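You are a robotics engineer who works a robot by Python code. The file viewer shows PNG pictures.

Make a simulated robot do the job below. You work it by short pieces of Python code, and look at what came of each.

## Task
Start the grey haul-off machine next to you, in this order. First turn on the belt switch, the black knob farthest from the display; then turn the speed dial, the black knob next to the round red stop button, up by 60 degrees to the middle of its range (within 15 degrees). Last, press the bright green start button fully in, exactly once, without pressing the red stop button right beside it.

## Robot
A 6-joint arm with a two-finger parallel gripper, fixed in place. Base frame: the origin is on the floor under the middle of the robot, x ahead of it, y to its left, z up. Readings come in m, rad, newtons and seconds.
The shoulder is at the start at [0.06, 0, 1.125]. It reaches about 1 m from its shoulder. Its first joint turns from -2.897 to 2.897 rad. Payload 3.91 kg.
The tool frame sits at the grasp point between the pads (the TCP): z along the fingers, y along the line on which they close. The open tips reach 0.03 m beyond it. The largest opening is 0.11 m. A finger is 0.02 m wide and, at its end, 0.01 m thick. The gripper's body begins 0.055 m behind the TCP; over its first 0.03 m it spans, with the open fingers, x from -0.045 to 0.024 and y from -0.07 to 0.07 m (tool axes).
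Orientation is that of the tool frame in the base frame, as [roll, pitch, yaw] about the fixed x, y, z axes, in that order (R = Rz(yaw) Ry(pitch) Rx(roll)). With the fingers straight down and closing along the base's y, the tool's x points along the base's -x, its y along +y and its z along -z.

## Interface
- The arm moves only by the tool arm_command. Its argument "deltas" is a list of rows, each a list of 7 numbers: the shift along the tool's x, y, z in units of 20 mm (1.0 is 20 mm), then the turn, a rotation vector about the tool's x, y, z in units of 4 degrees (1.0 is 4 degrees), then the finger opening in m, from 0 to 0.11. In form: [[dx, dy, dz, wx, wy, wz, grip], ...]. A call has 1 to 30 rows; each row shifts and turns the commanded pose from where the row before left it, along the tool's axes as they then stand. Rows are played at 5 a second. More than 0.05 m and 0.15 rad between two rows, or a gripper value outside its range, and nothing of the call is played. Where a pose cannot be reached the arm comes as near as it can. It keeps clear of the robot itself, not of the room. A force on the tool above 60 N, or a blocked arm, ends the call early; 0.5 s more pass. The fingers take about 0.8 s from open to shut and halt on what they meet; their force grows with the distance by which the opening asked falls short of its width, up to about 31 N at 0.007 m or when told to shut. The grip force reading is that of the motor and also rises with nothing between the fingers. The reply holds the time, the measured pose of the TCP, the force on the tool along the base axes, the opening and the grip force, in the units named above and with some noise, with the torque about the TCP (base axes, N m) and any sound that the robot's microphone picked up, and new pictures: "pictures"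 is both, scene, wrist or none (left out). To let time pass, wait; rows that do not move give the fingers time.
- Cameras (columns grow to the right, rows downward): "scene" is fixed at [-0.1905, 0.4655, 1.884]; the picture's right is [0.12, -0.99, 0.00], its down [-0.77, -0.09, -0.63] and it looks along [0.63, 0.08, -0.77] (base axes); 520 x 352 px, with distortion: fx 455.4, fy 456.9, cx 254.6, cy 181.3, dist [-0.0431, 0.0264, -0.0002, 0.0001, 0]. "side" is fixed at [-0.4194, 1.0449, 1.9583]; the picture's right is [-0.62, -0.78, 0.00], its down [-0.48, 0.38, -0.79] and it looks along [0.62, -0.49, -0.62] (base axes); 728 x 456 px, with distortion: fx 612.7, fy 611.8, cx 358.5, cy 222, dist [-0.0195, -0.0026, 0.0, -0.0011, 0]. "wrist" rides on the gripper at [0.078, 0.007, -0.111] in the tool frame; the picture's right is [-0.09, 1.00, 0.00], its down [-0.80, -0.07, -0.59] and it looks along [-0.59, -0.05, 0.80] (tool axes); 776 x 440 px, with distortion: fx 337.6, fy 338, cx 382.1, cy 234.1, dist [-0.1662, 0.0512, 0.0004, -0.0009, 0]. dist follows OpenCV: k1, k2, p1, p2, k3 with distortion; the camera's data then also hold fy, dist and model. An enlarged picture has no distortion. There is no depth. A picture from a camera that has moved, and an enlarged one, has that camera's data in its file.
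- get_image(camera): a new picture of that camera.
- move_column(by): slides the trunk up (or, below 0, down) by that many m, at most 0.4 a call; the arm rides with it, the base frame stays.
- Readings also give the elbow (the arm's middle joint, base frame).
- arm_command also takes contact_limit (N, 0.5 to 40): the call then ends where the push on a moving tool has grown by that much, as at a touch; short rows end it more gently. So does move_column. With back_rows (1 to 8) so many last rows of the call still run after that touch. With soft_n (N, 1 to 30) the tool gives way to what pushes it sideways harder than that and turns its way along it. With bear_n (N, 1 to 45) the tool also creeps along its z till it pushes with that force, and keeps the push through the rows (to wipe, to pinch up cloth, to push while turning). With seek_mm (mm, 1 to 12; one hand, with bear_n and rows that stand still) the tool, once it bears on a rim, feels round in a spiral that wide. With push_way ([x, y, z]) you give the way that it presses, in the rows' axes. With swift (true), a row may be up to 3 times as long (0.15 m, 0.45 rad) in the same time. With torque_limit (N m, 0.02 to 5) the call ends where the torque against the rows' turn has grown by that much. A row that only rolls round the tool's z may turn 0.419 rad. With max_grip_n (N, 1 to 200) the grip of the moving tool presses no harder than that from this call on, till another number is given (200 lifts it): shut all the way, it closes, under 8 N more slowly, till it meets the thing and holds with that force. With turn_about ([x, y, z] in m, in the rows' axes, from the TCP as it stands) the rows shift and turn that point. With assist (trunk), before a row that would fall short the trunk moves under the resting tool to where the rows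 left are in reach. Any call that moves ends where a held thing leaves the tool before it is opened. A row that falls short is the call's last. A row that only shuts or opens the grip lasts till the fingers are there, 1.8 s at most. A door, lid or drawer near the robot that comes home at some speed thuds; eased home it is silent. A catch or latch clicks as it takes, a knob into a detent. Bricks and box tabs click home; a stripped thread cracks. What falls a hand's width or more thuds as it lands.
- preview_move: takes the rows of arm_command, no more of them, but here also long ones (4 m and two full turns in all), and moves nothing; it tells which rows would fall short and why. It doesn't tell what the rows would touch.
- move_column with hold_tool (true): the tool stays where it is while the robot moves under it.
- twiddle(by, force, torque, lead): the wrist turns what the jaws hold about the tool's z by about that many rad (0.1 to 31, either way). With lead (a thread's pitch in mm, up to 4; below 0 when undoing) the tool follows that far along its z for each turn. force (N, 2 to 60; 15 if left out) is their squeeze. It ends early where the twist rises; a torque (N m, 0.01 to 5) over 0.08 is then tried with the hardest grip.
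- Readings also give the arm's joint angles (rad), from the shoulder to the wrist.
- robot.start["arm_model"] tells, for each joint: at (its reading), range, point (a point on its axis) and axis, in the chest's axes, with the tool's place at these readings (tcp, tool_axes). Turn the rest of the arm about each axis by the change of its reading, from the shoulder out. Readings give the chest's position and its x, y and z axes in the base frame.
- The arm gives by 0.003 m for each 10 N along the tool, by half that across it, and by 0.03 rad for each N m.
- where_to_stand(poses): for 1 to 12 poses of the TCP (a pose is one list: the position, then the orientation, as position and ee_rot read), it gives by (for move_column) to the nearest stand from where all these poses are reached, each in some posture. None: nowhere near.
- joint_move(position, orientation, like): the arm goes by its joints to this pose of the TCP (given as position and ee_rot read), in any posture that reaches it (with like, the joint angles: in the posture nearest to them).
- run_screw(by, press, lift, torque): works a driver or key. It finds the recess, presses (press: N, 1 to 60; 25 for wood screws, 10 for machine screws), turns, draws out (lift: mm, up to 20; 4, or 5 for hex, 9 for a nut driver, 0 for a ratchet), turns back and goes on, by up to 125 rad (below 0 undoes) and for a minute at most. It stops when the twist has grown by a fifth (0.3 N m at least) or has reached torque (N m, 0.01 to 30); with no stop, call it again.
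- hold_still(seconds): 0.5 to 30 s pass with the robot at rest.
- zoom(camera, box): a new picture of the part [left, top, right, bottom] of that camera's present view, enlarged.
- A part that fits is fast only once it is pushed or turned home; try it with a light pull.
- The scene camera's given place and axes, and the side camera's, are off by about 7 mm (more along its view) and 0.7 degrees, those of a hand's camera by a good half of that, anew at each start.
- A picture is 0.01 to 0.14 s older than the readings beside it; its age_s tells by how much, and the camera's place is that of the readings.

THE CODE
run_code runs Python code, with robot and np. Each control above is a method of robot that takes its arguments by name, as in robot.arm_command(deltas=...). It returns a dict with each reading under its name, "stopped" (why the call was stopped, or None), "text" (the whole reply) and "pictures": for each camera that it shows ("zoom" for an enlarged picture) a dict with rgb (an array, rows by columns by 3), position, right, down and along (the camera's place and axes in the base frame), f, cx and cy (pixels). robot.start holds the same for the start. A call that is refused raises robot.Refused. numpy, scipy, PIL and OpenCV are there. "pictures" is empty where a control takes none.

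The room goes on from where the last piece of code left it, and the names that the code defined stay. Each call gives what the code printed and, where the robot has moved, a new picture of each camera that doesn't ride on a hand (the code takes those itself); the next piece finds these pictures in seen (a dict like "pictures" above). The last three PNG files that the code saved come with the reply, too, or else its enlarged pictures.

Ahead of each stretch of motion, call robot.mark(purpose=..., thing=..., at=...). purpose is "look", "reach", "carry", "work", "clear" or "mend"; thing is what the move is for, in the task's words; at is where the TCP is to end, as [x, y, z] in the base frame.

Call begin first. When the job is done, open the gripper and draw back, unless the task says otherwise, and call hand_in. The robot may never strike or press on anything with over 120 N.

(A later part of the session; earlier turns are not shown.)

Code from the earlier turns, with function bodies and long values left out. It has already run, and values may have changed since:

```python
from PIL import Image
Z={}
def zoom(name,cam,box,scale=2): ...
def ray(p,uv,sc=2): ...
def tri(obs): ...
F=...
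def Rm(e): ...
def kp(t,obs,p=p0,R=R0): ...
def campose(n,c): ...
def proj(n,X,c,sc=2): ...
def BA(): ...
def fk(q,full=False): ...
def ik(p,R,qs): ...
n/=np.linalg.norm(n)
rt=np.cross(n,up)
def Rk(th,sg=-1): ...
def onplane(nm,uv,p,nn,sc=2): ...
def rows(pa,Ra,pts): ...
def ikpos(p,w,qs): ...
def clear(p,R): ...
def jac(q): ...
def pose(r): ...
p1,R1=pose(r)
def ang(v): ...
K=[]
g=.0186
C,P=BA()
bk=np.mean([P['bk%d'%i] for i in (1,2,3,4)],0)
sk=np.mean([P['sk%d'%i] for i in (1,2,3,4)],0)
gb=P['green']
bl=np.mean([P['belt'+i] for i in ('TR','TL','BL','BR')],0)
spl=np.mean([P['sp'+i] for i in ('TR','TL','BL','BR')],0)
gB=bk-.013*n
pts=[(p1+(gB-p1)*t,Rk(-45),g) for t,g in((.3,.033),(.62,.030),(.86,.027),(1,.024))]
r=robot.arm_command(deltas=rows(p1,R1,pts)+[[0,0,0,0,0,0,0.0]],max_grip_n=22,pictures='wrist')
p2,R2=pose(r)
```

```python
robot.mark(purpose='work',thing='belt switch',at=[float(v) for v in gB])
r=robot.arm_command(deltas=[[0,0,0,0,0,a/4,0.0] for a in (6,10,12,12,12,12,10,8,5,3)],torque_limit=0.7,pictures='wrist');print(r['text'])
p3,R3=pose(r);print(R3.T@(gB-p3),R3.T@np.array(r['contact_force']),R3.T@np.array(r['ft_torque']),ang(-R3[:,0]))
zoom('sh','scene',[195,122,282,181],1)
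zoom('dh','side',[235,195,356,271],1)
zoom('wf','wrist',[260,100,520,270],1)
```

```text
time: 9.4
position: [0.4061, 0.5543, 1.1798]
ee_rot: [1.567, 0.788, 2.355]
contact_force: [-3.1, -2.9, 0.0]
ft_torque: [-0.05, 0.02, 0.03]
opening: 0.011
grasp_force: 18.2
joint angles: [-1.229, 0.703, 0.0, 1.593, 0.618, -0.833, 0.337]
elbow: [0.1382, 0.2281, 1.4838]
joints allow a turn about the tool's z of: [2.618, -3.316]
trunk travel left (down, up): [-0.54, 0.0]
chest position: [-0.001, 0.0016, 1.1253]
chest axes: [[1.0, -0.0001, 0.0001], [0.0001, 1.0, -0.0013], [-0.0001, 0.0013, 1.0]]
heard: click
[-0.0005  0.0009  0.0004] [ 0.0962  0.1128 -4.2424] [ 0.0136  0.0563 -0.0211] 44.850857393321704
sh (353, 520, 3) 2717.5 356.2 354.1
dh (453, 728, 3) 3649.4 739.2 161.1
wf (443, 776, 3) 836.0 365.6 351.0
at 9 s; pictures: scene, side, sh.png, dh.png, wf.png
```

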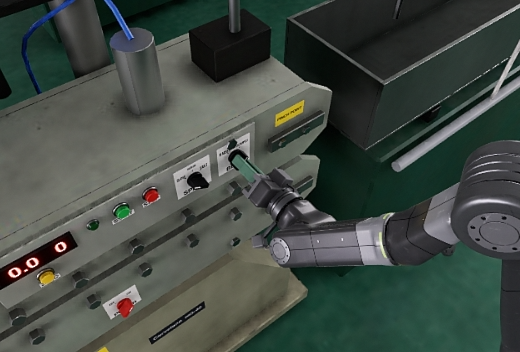

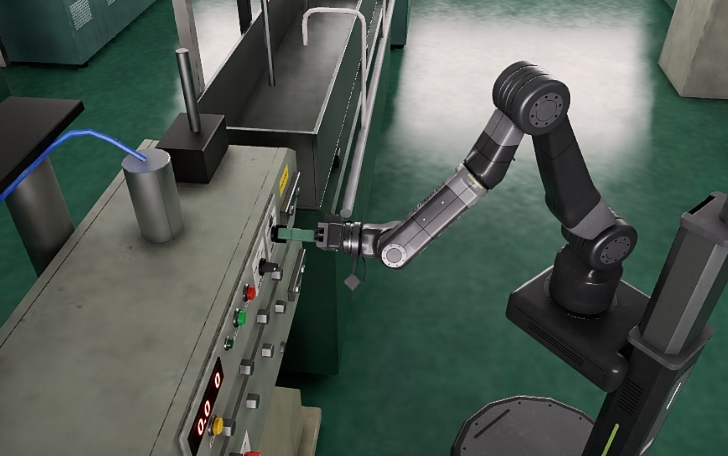

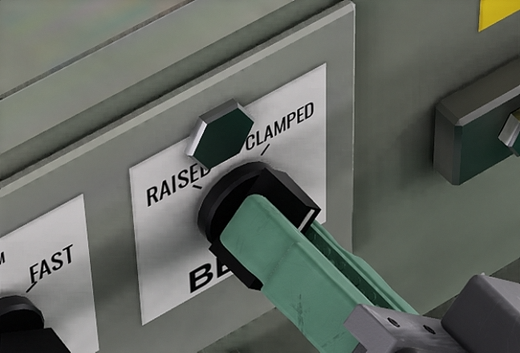

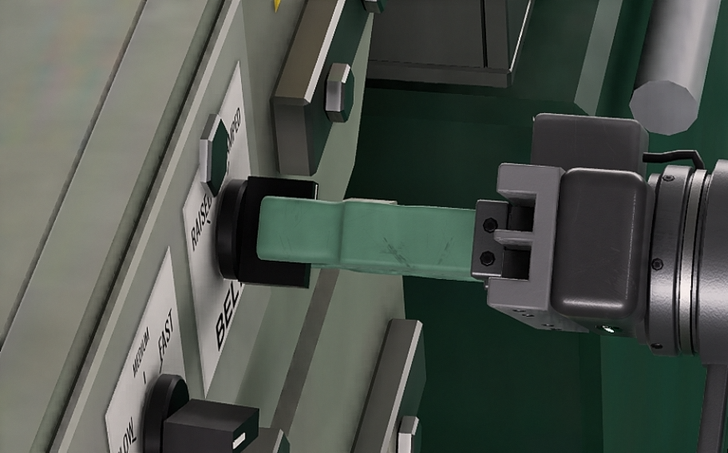

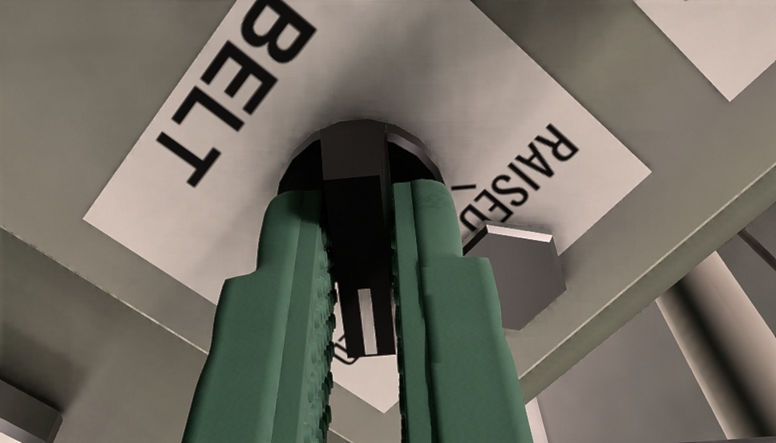

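```python
a=bk-.045*n
robot.mark(purpose='clear',thing='belt switch',at=[float(v) for v in a])
r=robot.arm_command(deltas=[[0,0,0,0,0,0,.028]]+rows(gB,Rk(45),[(gB-.014*n,Rk(45),.028),(a,Rk(45),.028)]));print(r['text'])
gS=sk-.0135*n
robot.mark(purpose='reach',thing='speed dial',at=[float(v) for v in gS])
b=sk-.042*n
pts=[]
for t in np.linspace(0,1,14)[1:]:
    e=t*t*(3-2*t)
    pts.append((a+(b-a)*e-.010*np.sin(np.pi*t)*n,Rk(45-105*t),.028))
if r['stopped'] is None:
    r=robot.arm_command(deltas=rows(a,Rk(45),pts),pictures='wrist');print(r['text'])
    p4,R4=pose(r);print(R4.T@(b-p4),ang(-R4[:,0]))
    zoom('sh','scene',[165,122,272,201],2)
    zoom('wg','wrist',[260,90,520,260],2)
    for k in ('sk1','sk2','sk3','sk4','spBR','spBL','spTR'):print(k,proj('wg',P[k],C)[0])
```

```text
time: 11.5
position: [0.3834, 0.5301, 1.1799]
ee_rot: [1.568, 0.788, 2.354]
contact_force: [-0.5, -0.1, -0.3]
ft_torque: [0.03, 0.02, 0.0]
opening: 0.0279
grasp_force: 0.0
joint angles: [-1.258, 0.661, 0.0, 1.684, 0.628, -0.883, 0.353]
elbow: [0.1304, 0.2149, 1.4942]
joints allow a turn about the tool's z of: [2.618, -3.316]
trunk travel left (down, up): [-0.54, 0.0]
chest position: [-0.0007, 0.002, 1.1253]
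chest axes: [[1.0, 0.0, -0.0001], [0.0, 1.0, -0.0016], [0.0001, 0.0016, 1.0]]
time: 14.6
position: [0.3142, 0.6015, 1.1809]
ee_rot: [-1.569, 0.524, -0.781]
contact_force: [-1.4, -0.3, -0.1]
ft_torque: [0.03, 0.02, 0.0]
opening: 0.0279
grasp_force: 0.1
joint angles: [-1.422, 0.714, 0.0, 1.524, 0.869, -0.888, -1.688]
elbow: [0.0956, 0.2445, 1.4829]
joints allow a turn about the tool's z of: [4.712, -1.222]
trunk travel left (down, up): [-0.54, 0.0]
chest position: [-0.0, 0.0019, 1.1242]
chest axes: [[1.0, 0.0, 0.0001], [0.0, 1.0, -0.0018], [-0.0001, 0.0018, 1.0]]
[-0.0015  0.0009  0.0029] -59.97686737436817
sh (353, 520, 3) 2038.9 422.0 265.0
wg (443, 776, 3) 832.0 365.6 376.8
sk1 [725.0784 619.3395]
sk2 [688.6611 298.1539]
sk3 [781.426  290.0892]
sk4 [806.8636 609.039 ]
spBR [ 850.4537 -215.4731]
spBL [1219.9763  420.2788]
spTR [247.4573 264.6958]
at 15 s; pictures: scene, side, sh.png, wg.png
```

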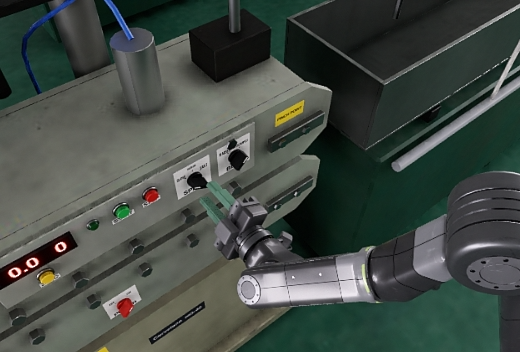

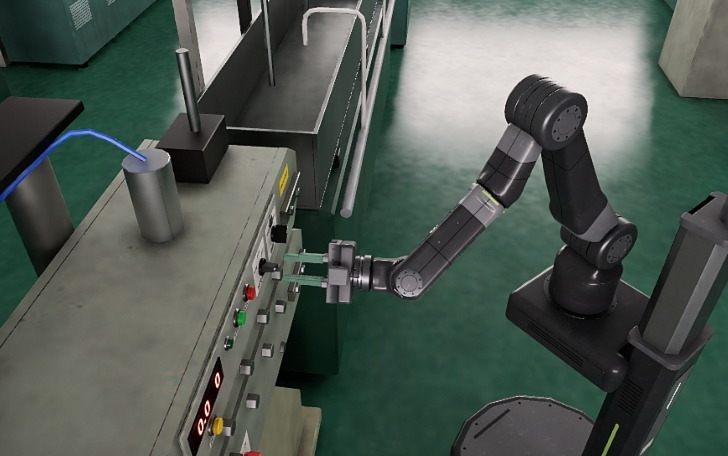

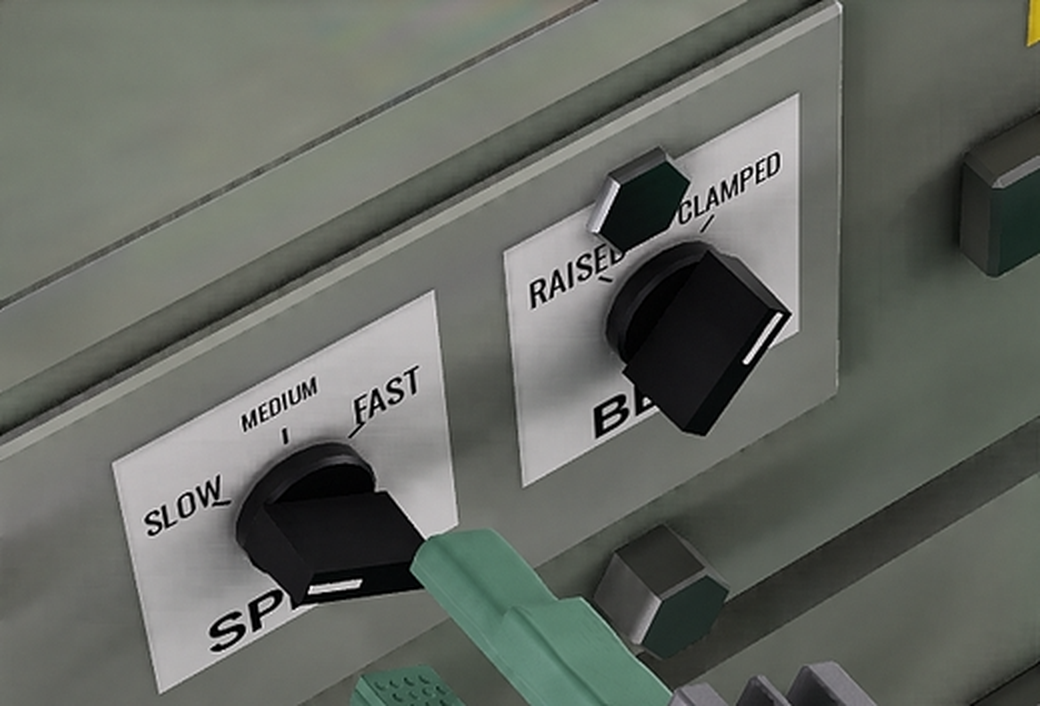

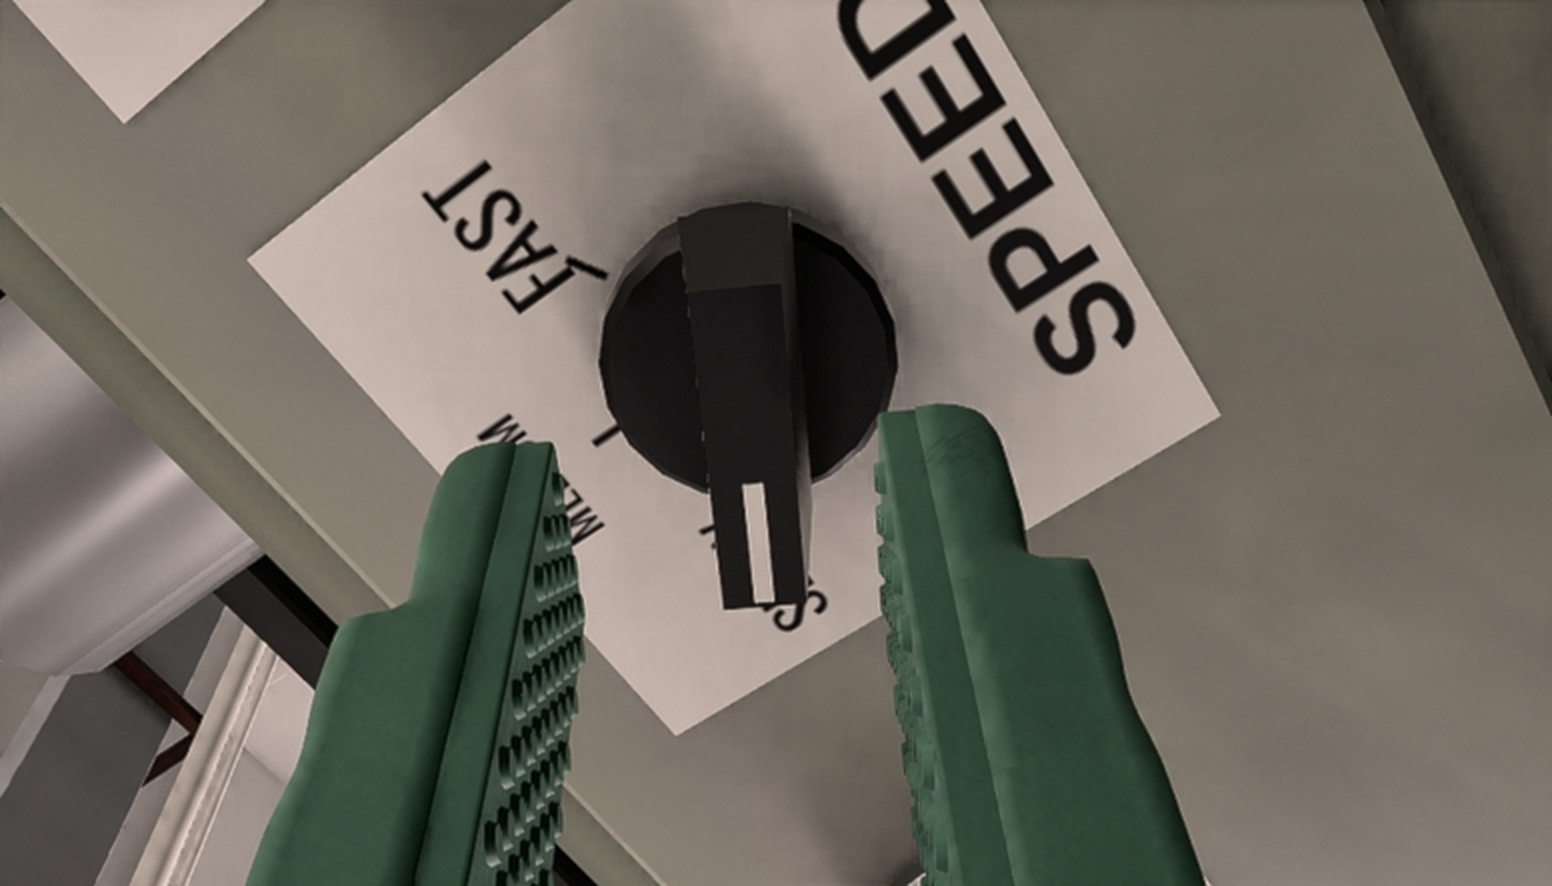

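```python
gS=sk-.0138*n+np.array([0,0,-.0004])-.0005*rt
pts=[(p4+(gS-p4)*t,Rk(-60),g) for t,g in((.42,.028),(.8,.024),(1,.024))]
r=robot.arm_command(deltas=rows(p4,Rk(-60),pts)+[[0,0,0,0,0,0,0.0]],pictures='wrist');print(r['text'])
p5,R5=pose(r);print(R5.T@(gS-p5),R5.T@np.array(r['contact_force']),R5.T@np.array(r['ft_torque']),ang(-R5[:,0]))
zoom('wf','wrist',[260,100,520,270],1)
```

```text
time: 16.6
position: [0.3343, 0.6261, 1.1804]
ee_rot: [-1.572, 0.524, -0.782]
contact_force: [-1.2, 3.1, -0.3]
ft_torque: [-0.11, 0.12, 0.01]
opening: 0.0113
grasp_force: 17.8
joint angles: [-1.389, 0.754, 0.0, 1.436, 0.866, -0.834, -1.714]
elbow: [0.1055, 0.2517, 1.4734]
joints allow a turn about the tool's z of: [4.712, -1.222]
trunk travel left (down, up): [-0.54, 0.0]
chest position: [-0.0004, 0.0026, 1.1244]
chest axes: [[1.0, 0.0001, 0.0], [-0.0001, 1.0, -0.0026], [0.0, 0.0026, 1.0]]
[ 0.0007 -0.0005 -0.0005] [-2.4785  1.7772  1.356 ] [-0.1458  0.0727  0.0077] -59.976939560117614
wf (443, 776, 3) 836.0 365.6 351.0
at 17 s; pictures: scene, side, wf.png
```

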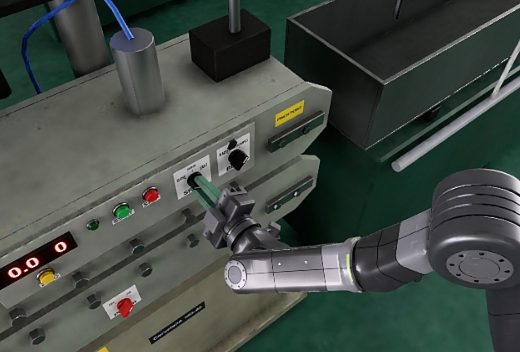

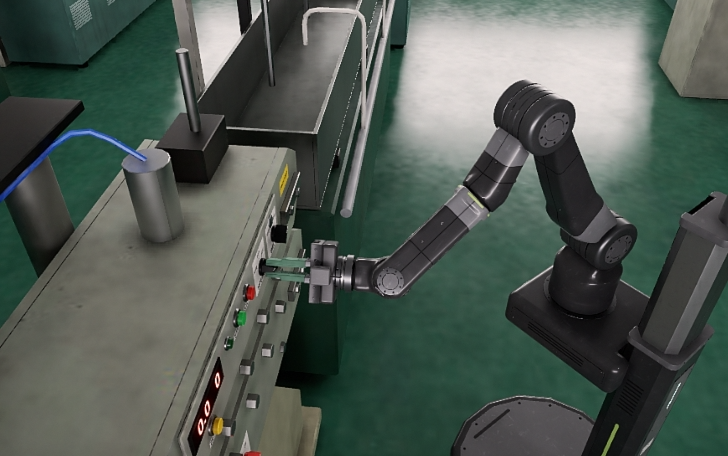

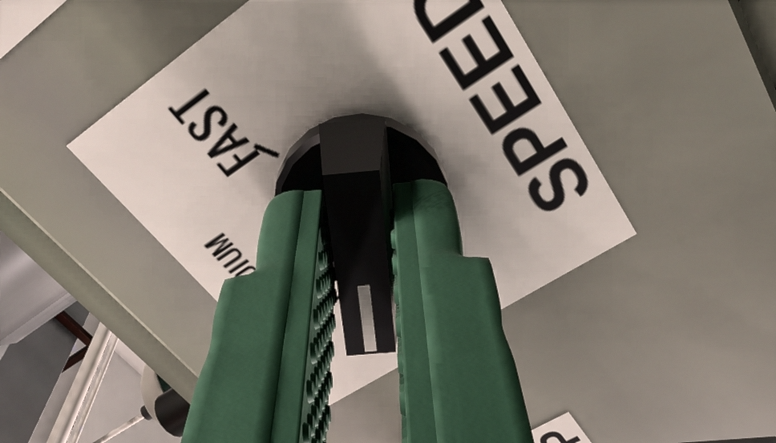

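```python
robot.mark(purpose='work',thing='speed dial',at=[float(v) for v in gS])
r=robot.arm_command(deltas=[[0,0,0,0,0,a/4,0.0] for a in (6,10,12,12,10,7,3)],torque_limit=0.7,pictures='wrist');print(r['text'])
p6,R6=pose(r);print(R6.T@(gS-p6),R6.T@np.array(r['contact_force']),R6.T@np.array(r['ft_torque']),ang(-R6[:,0]))
zoom('sh','scene',[165,122,272,201],1)
zoom('wf','wrist',[260,100,520,270],1)
Image.fromarray(r['pictures']['wrist']['rgb']).save('w.png')
```

```text
time: 18.3
position: [0.3353, 0.624, 1.1818]
ee_rot: [-0.055, 1.567, 0.731]
contact_force: [0.4, -3.3, 0.2]
ft_torque: [0.05, -0.07, -0.03]
opening: 0.0113
grasp_force: 18.1
joint angles: [-1.389, 0.757, 0.0, 1.435, 0.862, -0.84, -0.665]
elbow: [0.1094, 0.2556, 1.4731]
joints allow a turn about the tool's z of: [3.665, -2.269]
trunk travel left (down, up): [-0.54, 0.0]
chest position: [-0.0008, 0.0015, 1.1252]
chest axes: [[1.0, -0.0002, 0.0], [0.0002, 1.0, -0.0015], [0.0, 0.0015, 1.0]]
heard: click
[0.0013 0.0013 0.0002] [-0.2072 -2.6151 -2.0514] [ 0.03   -0.0848 -0.0143] -0.012041563010532446
sh (353, 520, 3) 2038.9 422.0 265.0
wf (443, 776, 3) 836.0 365.6 351.0
at 18 s; pictures: scene, side, sh.png, wf.png, w.png
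```

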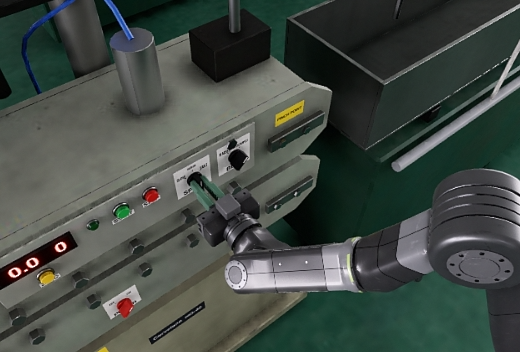

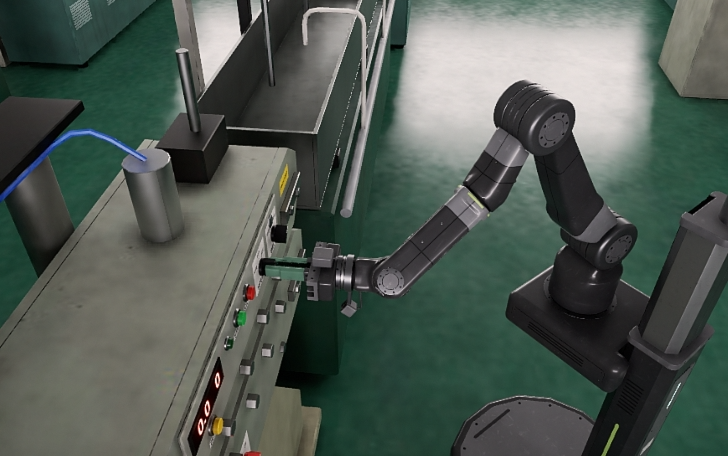

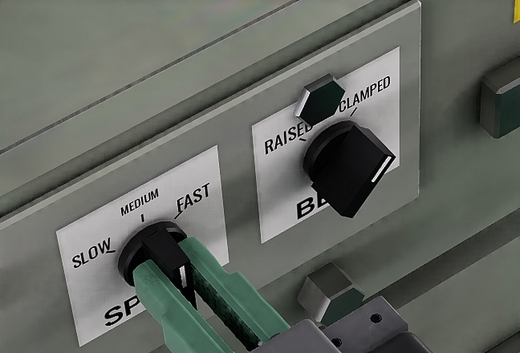

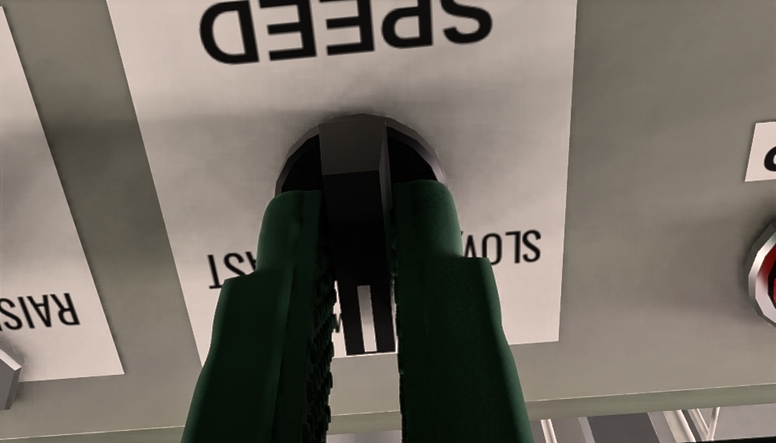

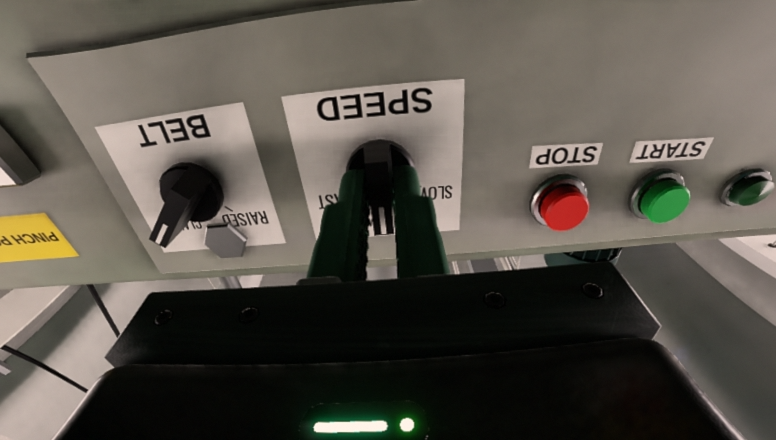

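```python
a=sk-.045*n;R=Rk(0)
robot.mark(purpose='clear',thing='speed dial',at=[float(v) for v in a])
r=robot.arm_command(deltas=[[0,0,0,0,0,0,.028],[0,0,-.7,0,0,0,.028],[0,0,-.85,0,0,0,.028]]);print(r['text'])
pa,Ra=pose(r)
b=gb-.040*n
robot.mark(purpose='reach',thing='green start button',at=[float(v) for v in b])
ctrl=b-.026*n+.01*rt
pts=[]
for t in (.07,.17,.29,.43,.58,.74,.89,1):
    pts.append(((1-t)**2*pa+2*t*(1-t)*ctrl+t*t*b,R,0.0))
print([((p-P['red'])@np.array([rt,n]).T+[0,.03]).round(3) for p,_,_ in pts])
if r['stopped'] is None:
    r=robot.arm_command(deltas=rows(pa,R,pts),pictures='wrist');print(r['text'])
    p7,R7=pose(r);print(R7.T@(b-p7),ang(-R7[:,0]))
    zoom('si','scene',[100,140,260,250],2)
    zoom('di','side',[200,280,321,356],2)
    zoom('wh','wrist',[260,90,520,260],2)
    print(proj('wh',gb,C)[0])
```

```text
time: 19.8
position: [0.3126, 0.6043, 1.1814]
ee_rot: [-0.103, 1.567, 0.686]
contact_force: [-0.1, -0.4, -0.4]
ft_torque: [0.03, 0.02, 0.01]
opening: 0.0279
grasp_force: 0.0
joint angles: [-1.428, 0.719, 0.0, 1.515, 0.874, -0.89, -0.648]
elbow: [0.0977, 0.244, 1.4772]
joints allow a turn about the tool's z of: [3.665, -2.269]
trunk travel left (down, up): [-0.54, 0.0]
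chest position: [-0.001, 0.0018, 1.1253]
chest axes: [[1.0, 0.0, 0.0001], [0.0, 1.0, -0.0018], [-0.0001, 0.0018, 1.0]]
[array([ 0.074, -0.031]), array([ 0.048, -0.031]), array([ 0.021, -0.031]), array([-0.005, -0.029]), array([-0.028, -0.026]), array([-0.046, -0.021]), array([-0.056, -0.015]), array([-0.06, -0.01])]
time: 21.8
position: [0.2185, 0.7263, 1.206]
ee_rot: [-0.649, 1.567, 0.143]
contact_force: [0.4, -0.8, 0.7]
ft_torque: [-0.05, -0.02, -0.04]
opening: 0.0003
grasp_force: 0.0
joint angles: [-1.587, 0.843, 0.0, 1.124, 1.204, -0.871, -1.037]
elbow: [0.055, 0.2902, 1.4492]
joints allow a turn about the tool's z of: [4.014, -1.92]
trunk travel left (down, up): [-0.54, 0.0]
chest position: [0.0003, 0.0029, 1.1249]
chest axes: [[1.0, 0.0, 0.0004], [0.0, 1.0, -0.0022], [-0.0004, 0.0022, 1.0]]
[-0.0002  0.0002 -0.0001] -0.1304888413214513
si (353, 520, 3) 1457.7 500.0 132.4
di (453, 728, 3) 3637.4 946.2 -344.8
wh (443, 776, 3) 832.0 365.6 376.8
[716.0994 477.8283]
at 22 s; pictures: scene, side, si.png, di.png, wh.png
```

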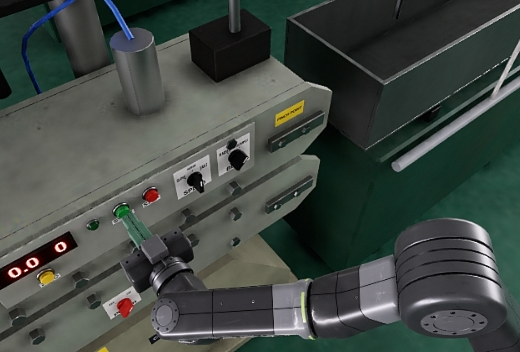

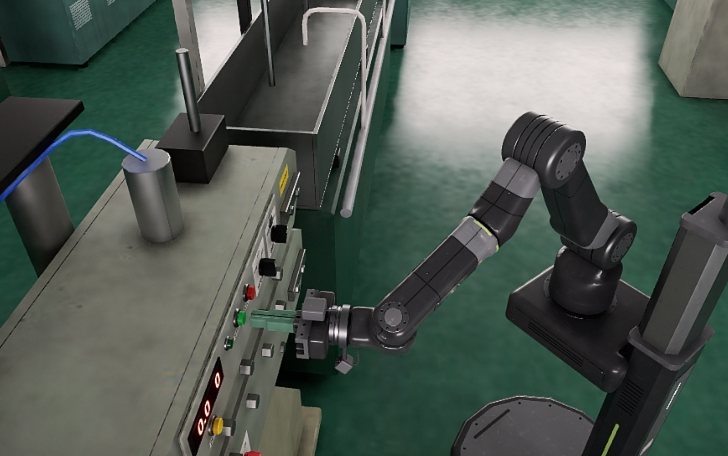

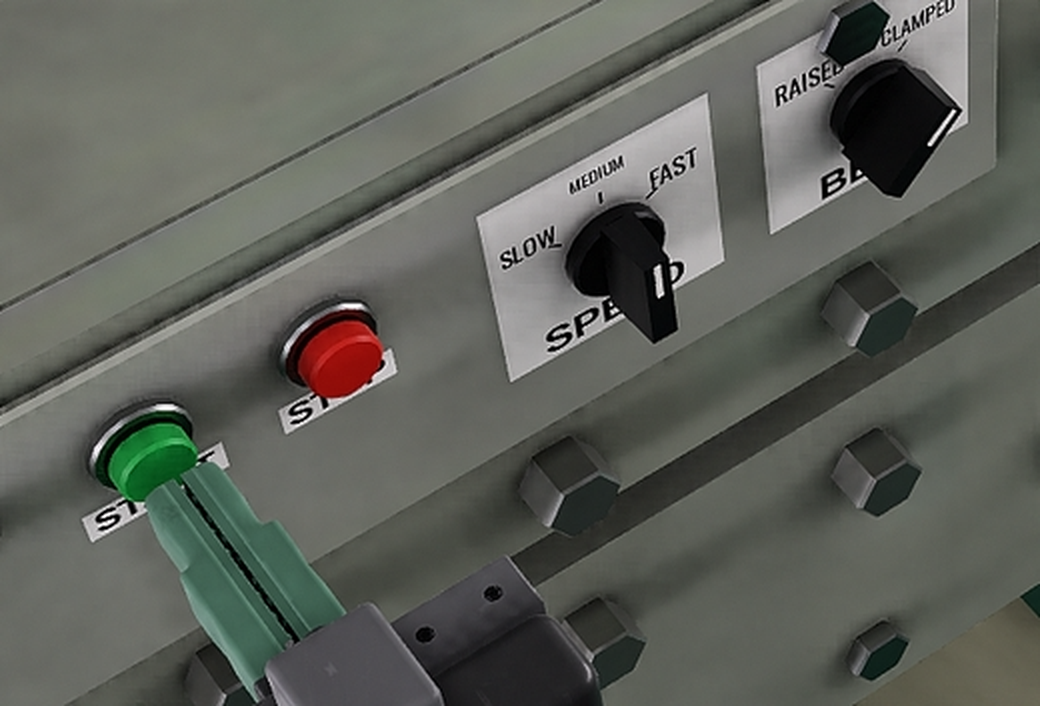

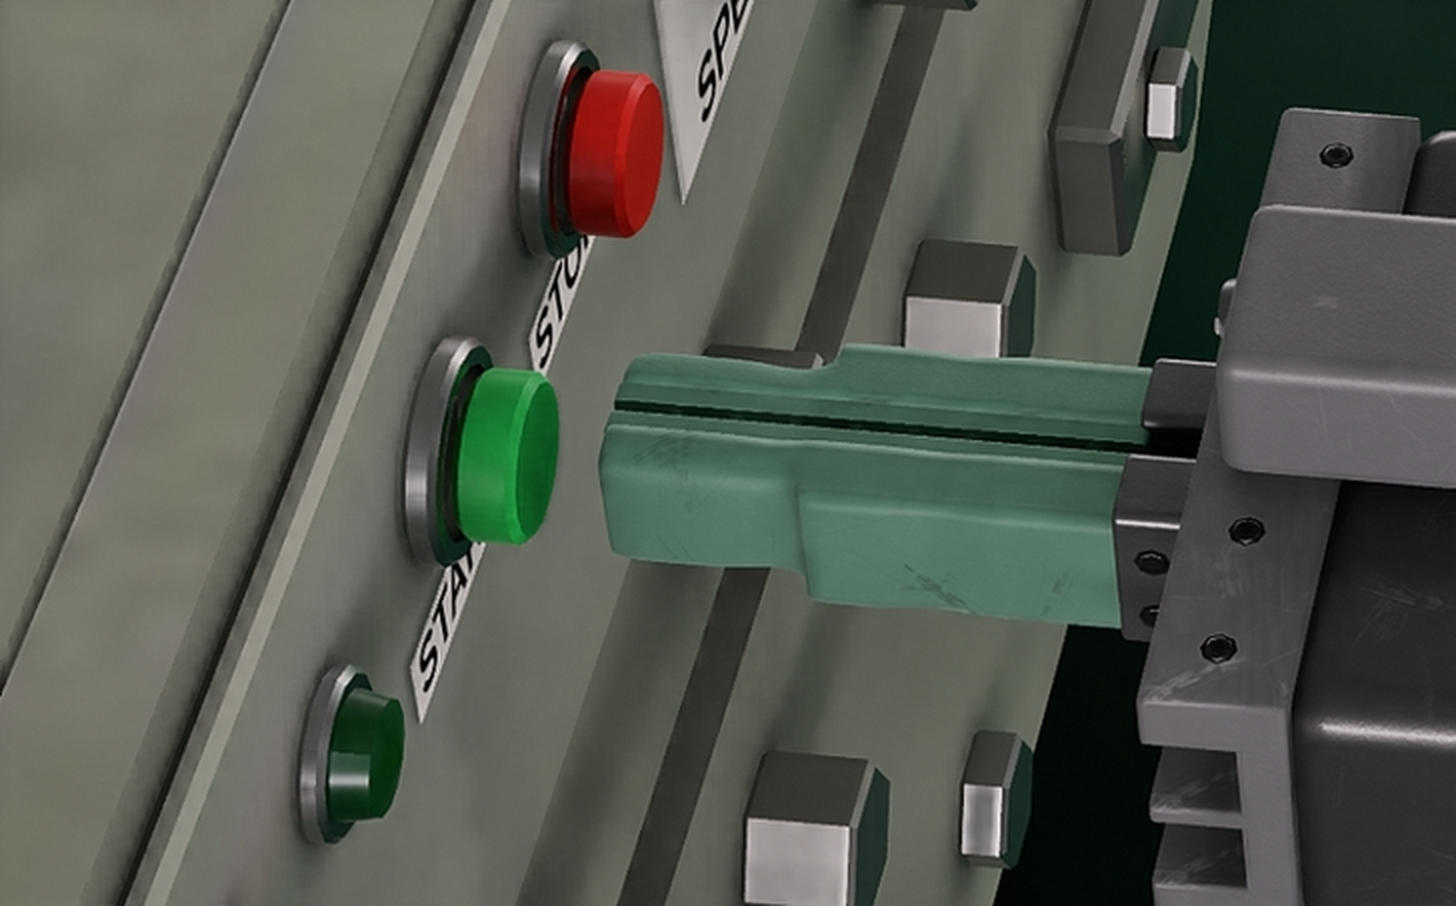

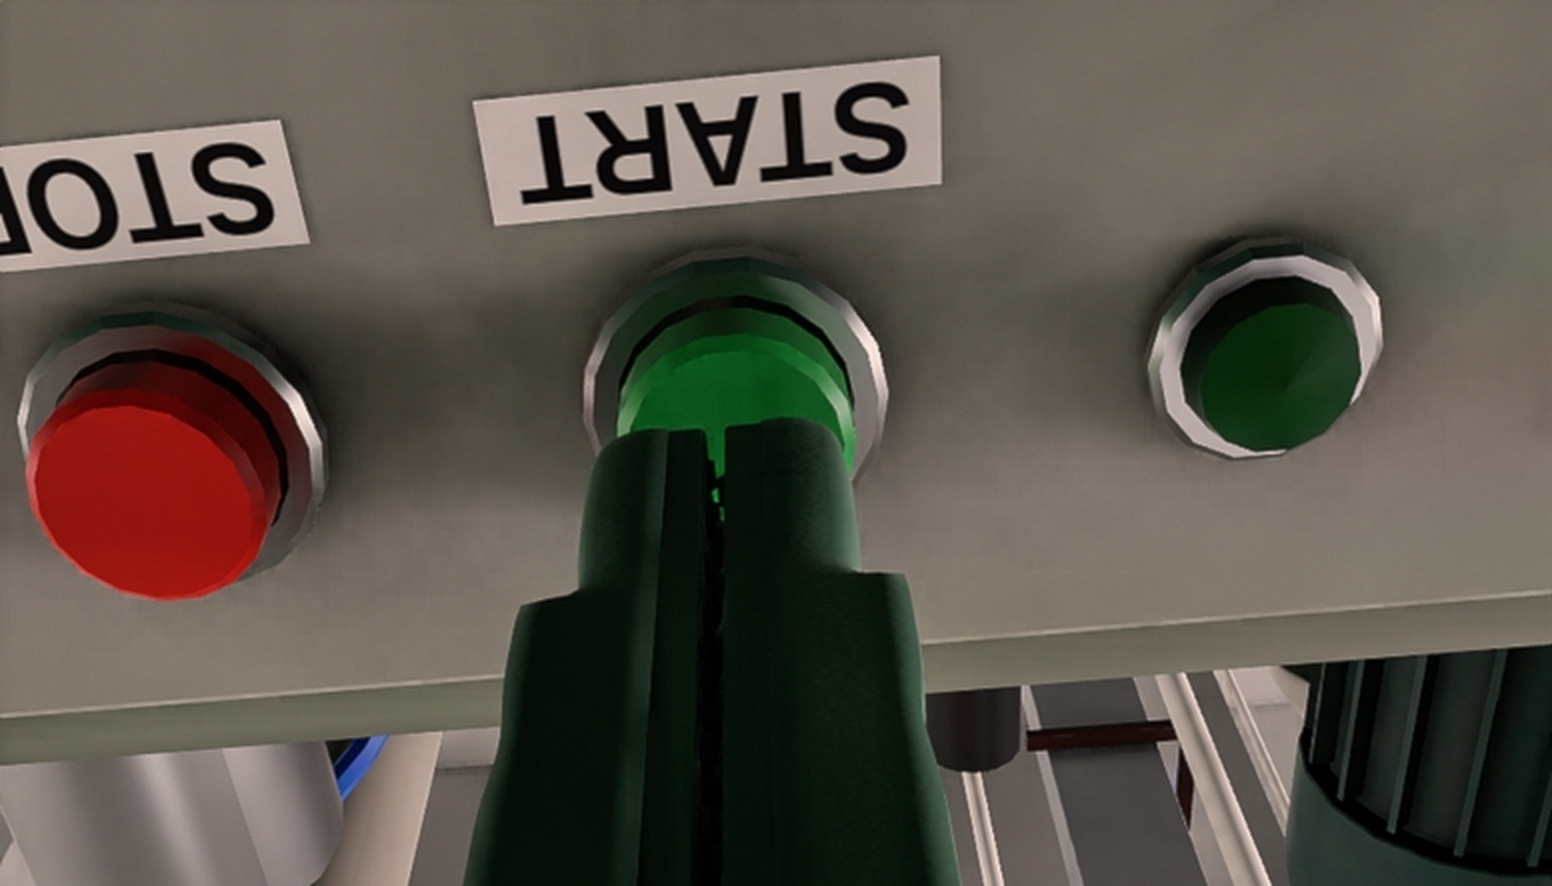

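```python
robot.mark(purpose='work',thing='green start button',at=[float(v) for v in gb-.024*n])
r=robot.arm_command(deltas=[[0.02,0.04,.4,0,0,0,0.0],[0,0,.2,0,0,0,0.0],[0,0,.15,0,0,0,0.0],[0,0,.12,0,0,0,0.0],[0,0,.08,0,0,0,0.0]],contact_limit=30,pictures='wrist');print(r['text'])
p8,R8=pose(r);print('depth',(p8-gb)@n+.03,'force',np.array(r['contact_force'])@n)
zoom('dj','side',[200,280,321,356],2)
zoom('wi','wrist',[260,90,520,260],1)
```

```text
time: 23.1
position: [0.23, 0.738, 1.206]
ee_rot: [-1.6, 1.57, -0.812]
contact_force: [-3.0, -6.1, -4.2]
ft_torque: [-0.05, 0.11, -0.07]
opening: 0.0003
grasp_force: 0.0
joint angles: [-1.566, 0.867, 0.0, 1.075, 1.215, -0.843, -1.061]
elbow: [0.0601, 0.2959, 1.4405]
joints allow a turn about the tool's z of: [4.014, -1.92]
trunk travel left (down, up): [-0.54, 0.0]
chest position: [-0.0021, 0.0014, 1.1246]
chest axes: [[1.0, 0.0001, 0.0009], [-0.0001, 1.0, -0.0017], [-0.0009, 0.0017, 1.0]]
heard: click
depth 0.006478031369953983 force -6.436838575497556
dj (453, 728, 3) 3637.4 946.2 -344.8
wi (443, 776, 3) 832.0 365.6 376.8
at 24 s; pictures: scene, side, dj.png, wi.png
```

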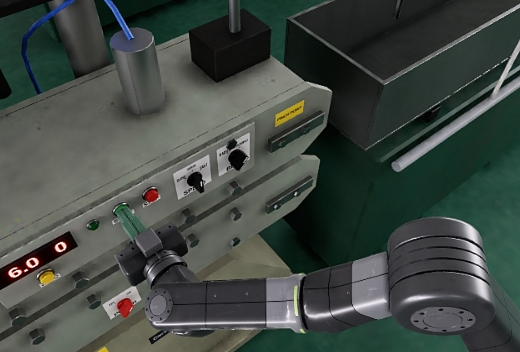

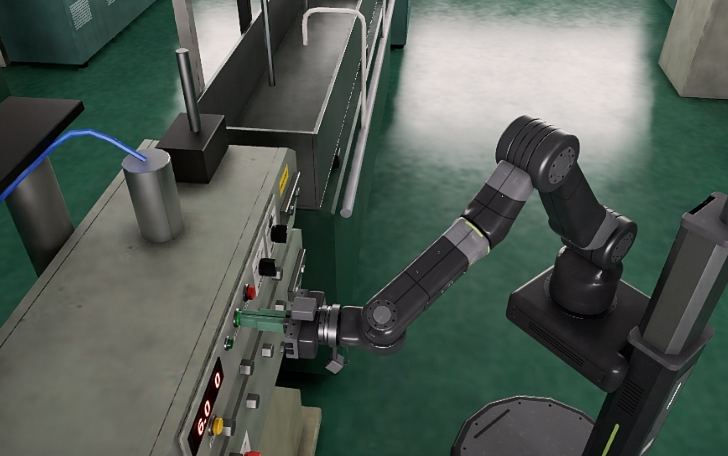

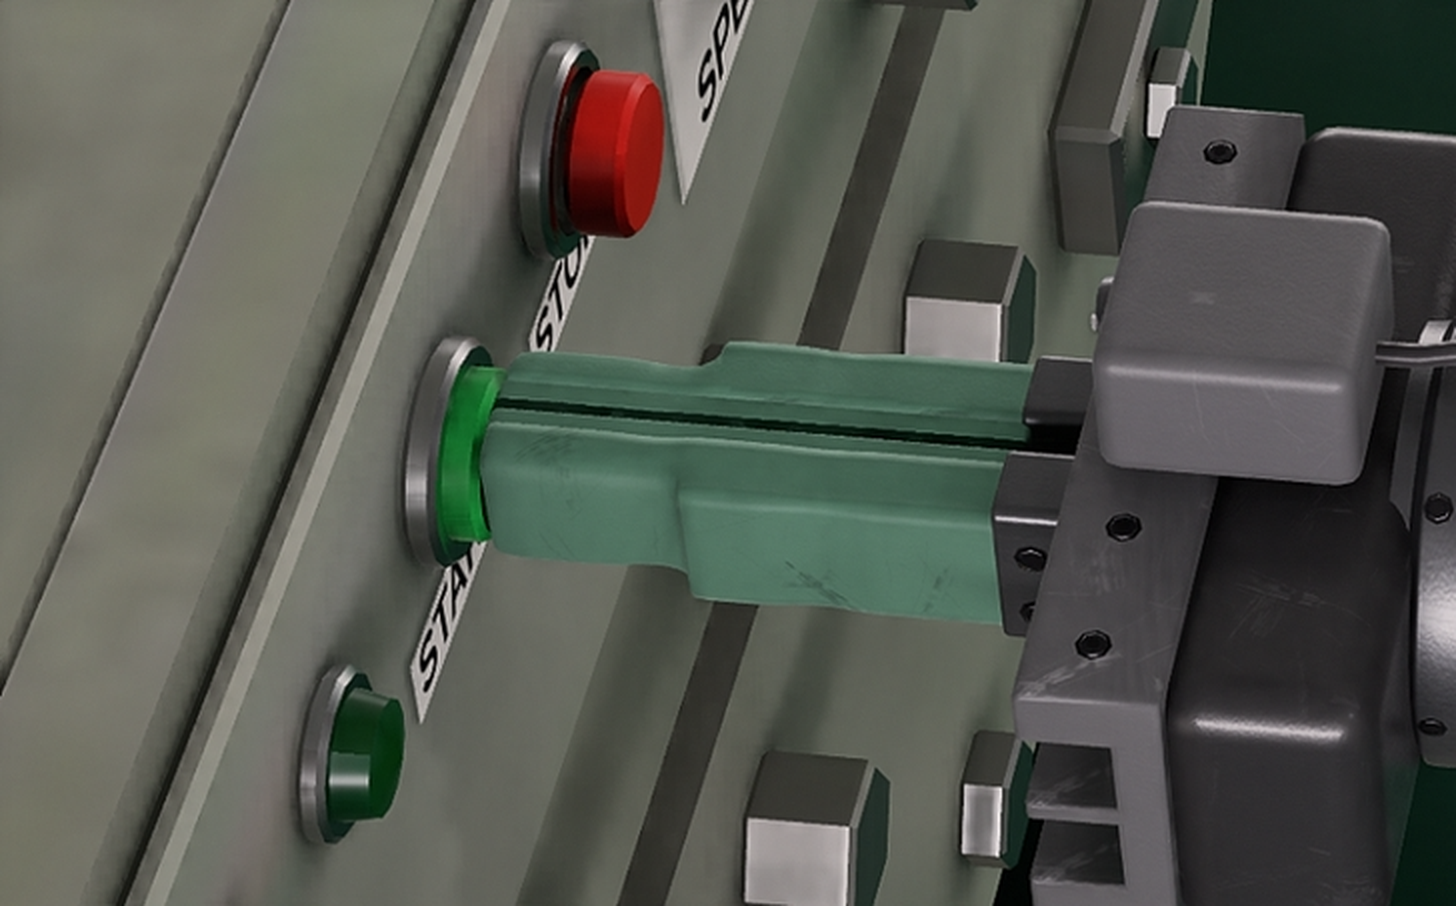

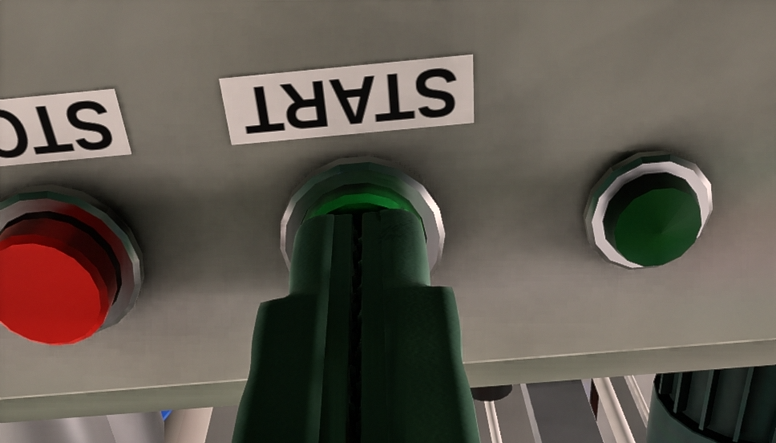

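```python
r=robot.arm_command(deltas=[[0,0,.1,0,0,0,0.0]]);print(r['text'])
p9,R9=pose(r);print('depth',(p9-gb)@n+.03,'force',np.array(r['contact_force'])@n)
zoom('dk','side',[200,280,321,356],2)
```

```text
time: 26.7
position: [0.23, 0.7381, 1.206]
ee_rot: [-1.785, 1.569, -0.999]
contact_force: [-6.8, -11.6, -3.6]
ft_torque: [-0.05, 0.1, -0.1]
opening: 0.0003
grasp_force: 0.0
joint angles: [-1.564, 0.869, 0.0, 1.072, 1.218, -0.843, -1.065]
elbow: [0.062, 0.2977, 1.4422]
joints allow a turn about the tool's z of: [4.014, -1.92]
trunk travel left (down, up): [-0.54, 0.0]
chest position: [-0.0009, 0.0015, 1.1257]
chest axes: [[1.0, 0.0001, 0.0011], [-0.0001, 1.0, -0.0012], [-0.0011, 0.0012, 1.0]]
depth 0.0065488120140607675 force -13.014118429016557
dk (453, 728, 3) 3637.4 946.2 -344.8
at 27 s; pictures: scene, side, dk.png
```

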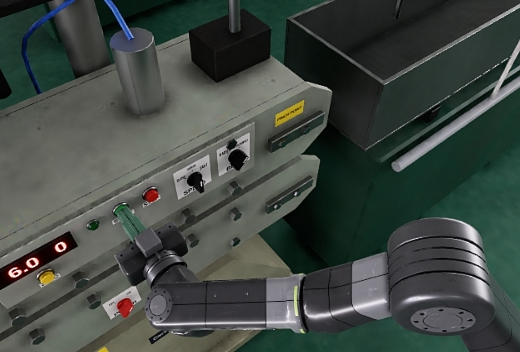

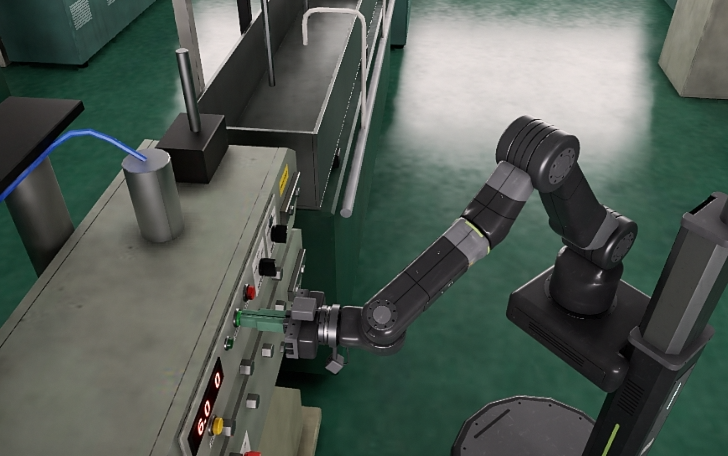

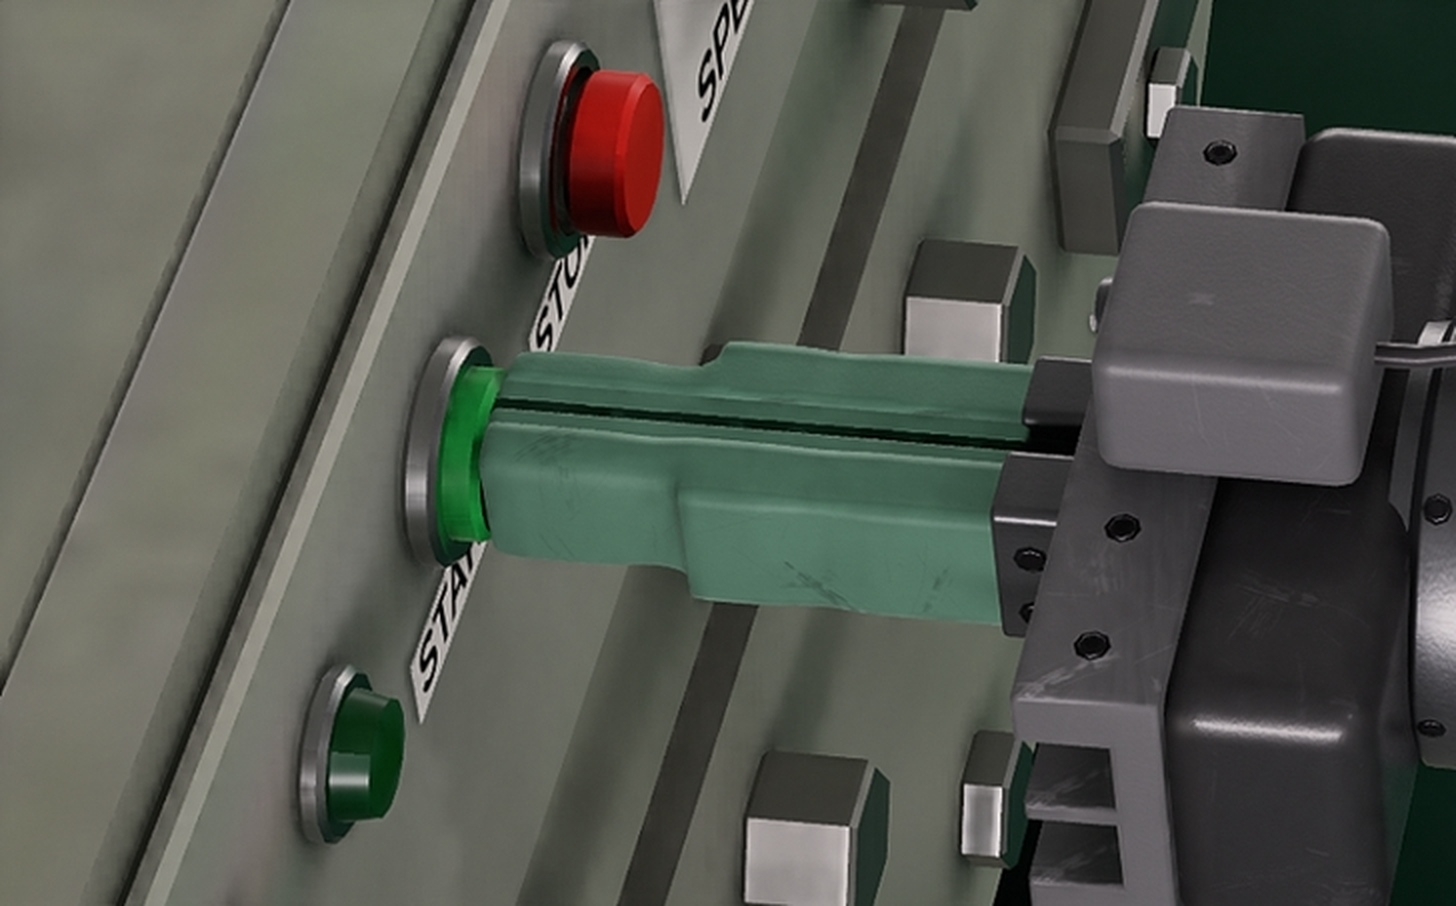

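```python
rw=[[0,0,-.7,0,0,0,0.0],[0,0,-1.3,0,0,0,0.0],[0,0,-1.6,0,0,0,0.0],[0,0,-1.6,0,0,0,.06],[0,0,-1.3,0,0,0,.11],[0,0,-.7,0,0,0,.11]]
pv=robot.preview_move(deltas=rw)['text'];print(pv)
if 'every row' in pv:
    robot.mark(purpose='clear',thing='green start button',at=[float(v) for v in p9-.14*n])
    r=robot.arm_command(deltas=rw,pictures='wrist');print(r['text'])
    zoom('sj','scene',[0,115,270,298],2)
    zoom('sk','scene',[165,122,272,201],2)
    Image.fromarray(r['pictures']['wrist']['rgb']).save('w.png')
    for nm,c in (('belt',bk),('speed',sk)):
        im=Z['sk']['rgb'].min(2);ys,xs=np.nonzero(im>170)
        import cv2
        k,lab,st,ce=cv2.connectedComponentsWithStats((im>150).astype(np.uint8))
        for i in range(1,k):
            v=onplane('sk',ce[i],c,n,sc=1)-c
            if np.linalg.norm(v)<.012 and 40<st[i,4]<400: print(nm,st[i,4],round(np.linalg.norm(v),4),round(ang(v),1))
```

```text
every row is in reach
time: 31.7
position: [0.132, 0.6414, 1.2049]
ee_rot: [1.474, 1.566, 2.264]
contact_force: [-0.6, -0.3, -0.5]
ft_torque: [-0.04, -0.04, -0.03]
opening: 0.1099
grasp_force: 0.1
joint angles: [-1.759, 0.71, 0.0, 1.388, 1.236, -1.059, -0.949]
elbow: [0.0147, 0.2367, 1.4824]
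joints allow a turn about the tool's z of: [3.84, -1.92]
trunk travel left (down, up): [-0.54, 0.0]
chest position: [-0.0001, 0.002, 1.1251]
chest axes: [[1.0, 0.0, 0.0007], [0.0, 1.0, -0.002], [-0.0007, 0.002, 1.0]]
sj (353, 520, 3) 866.2 490.5 127.9
sk (353, 520, 3) 2038.9 422.0 265.0
belt 91 0.0096 45.9
speed 93 0.0098 0.3
at 33 s; pictures: scene, side, sj.png, sk.png, w.png
```

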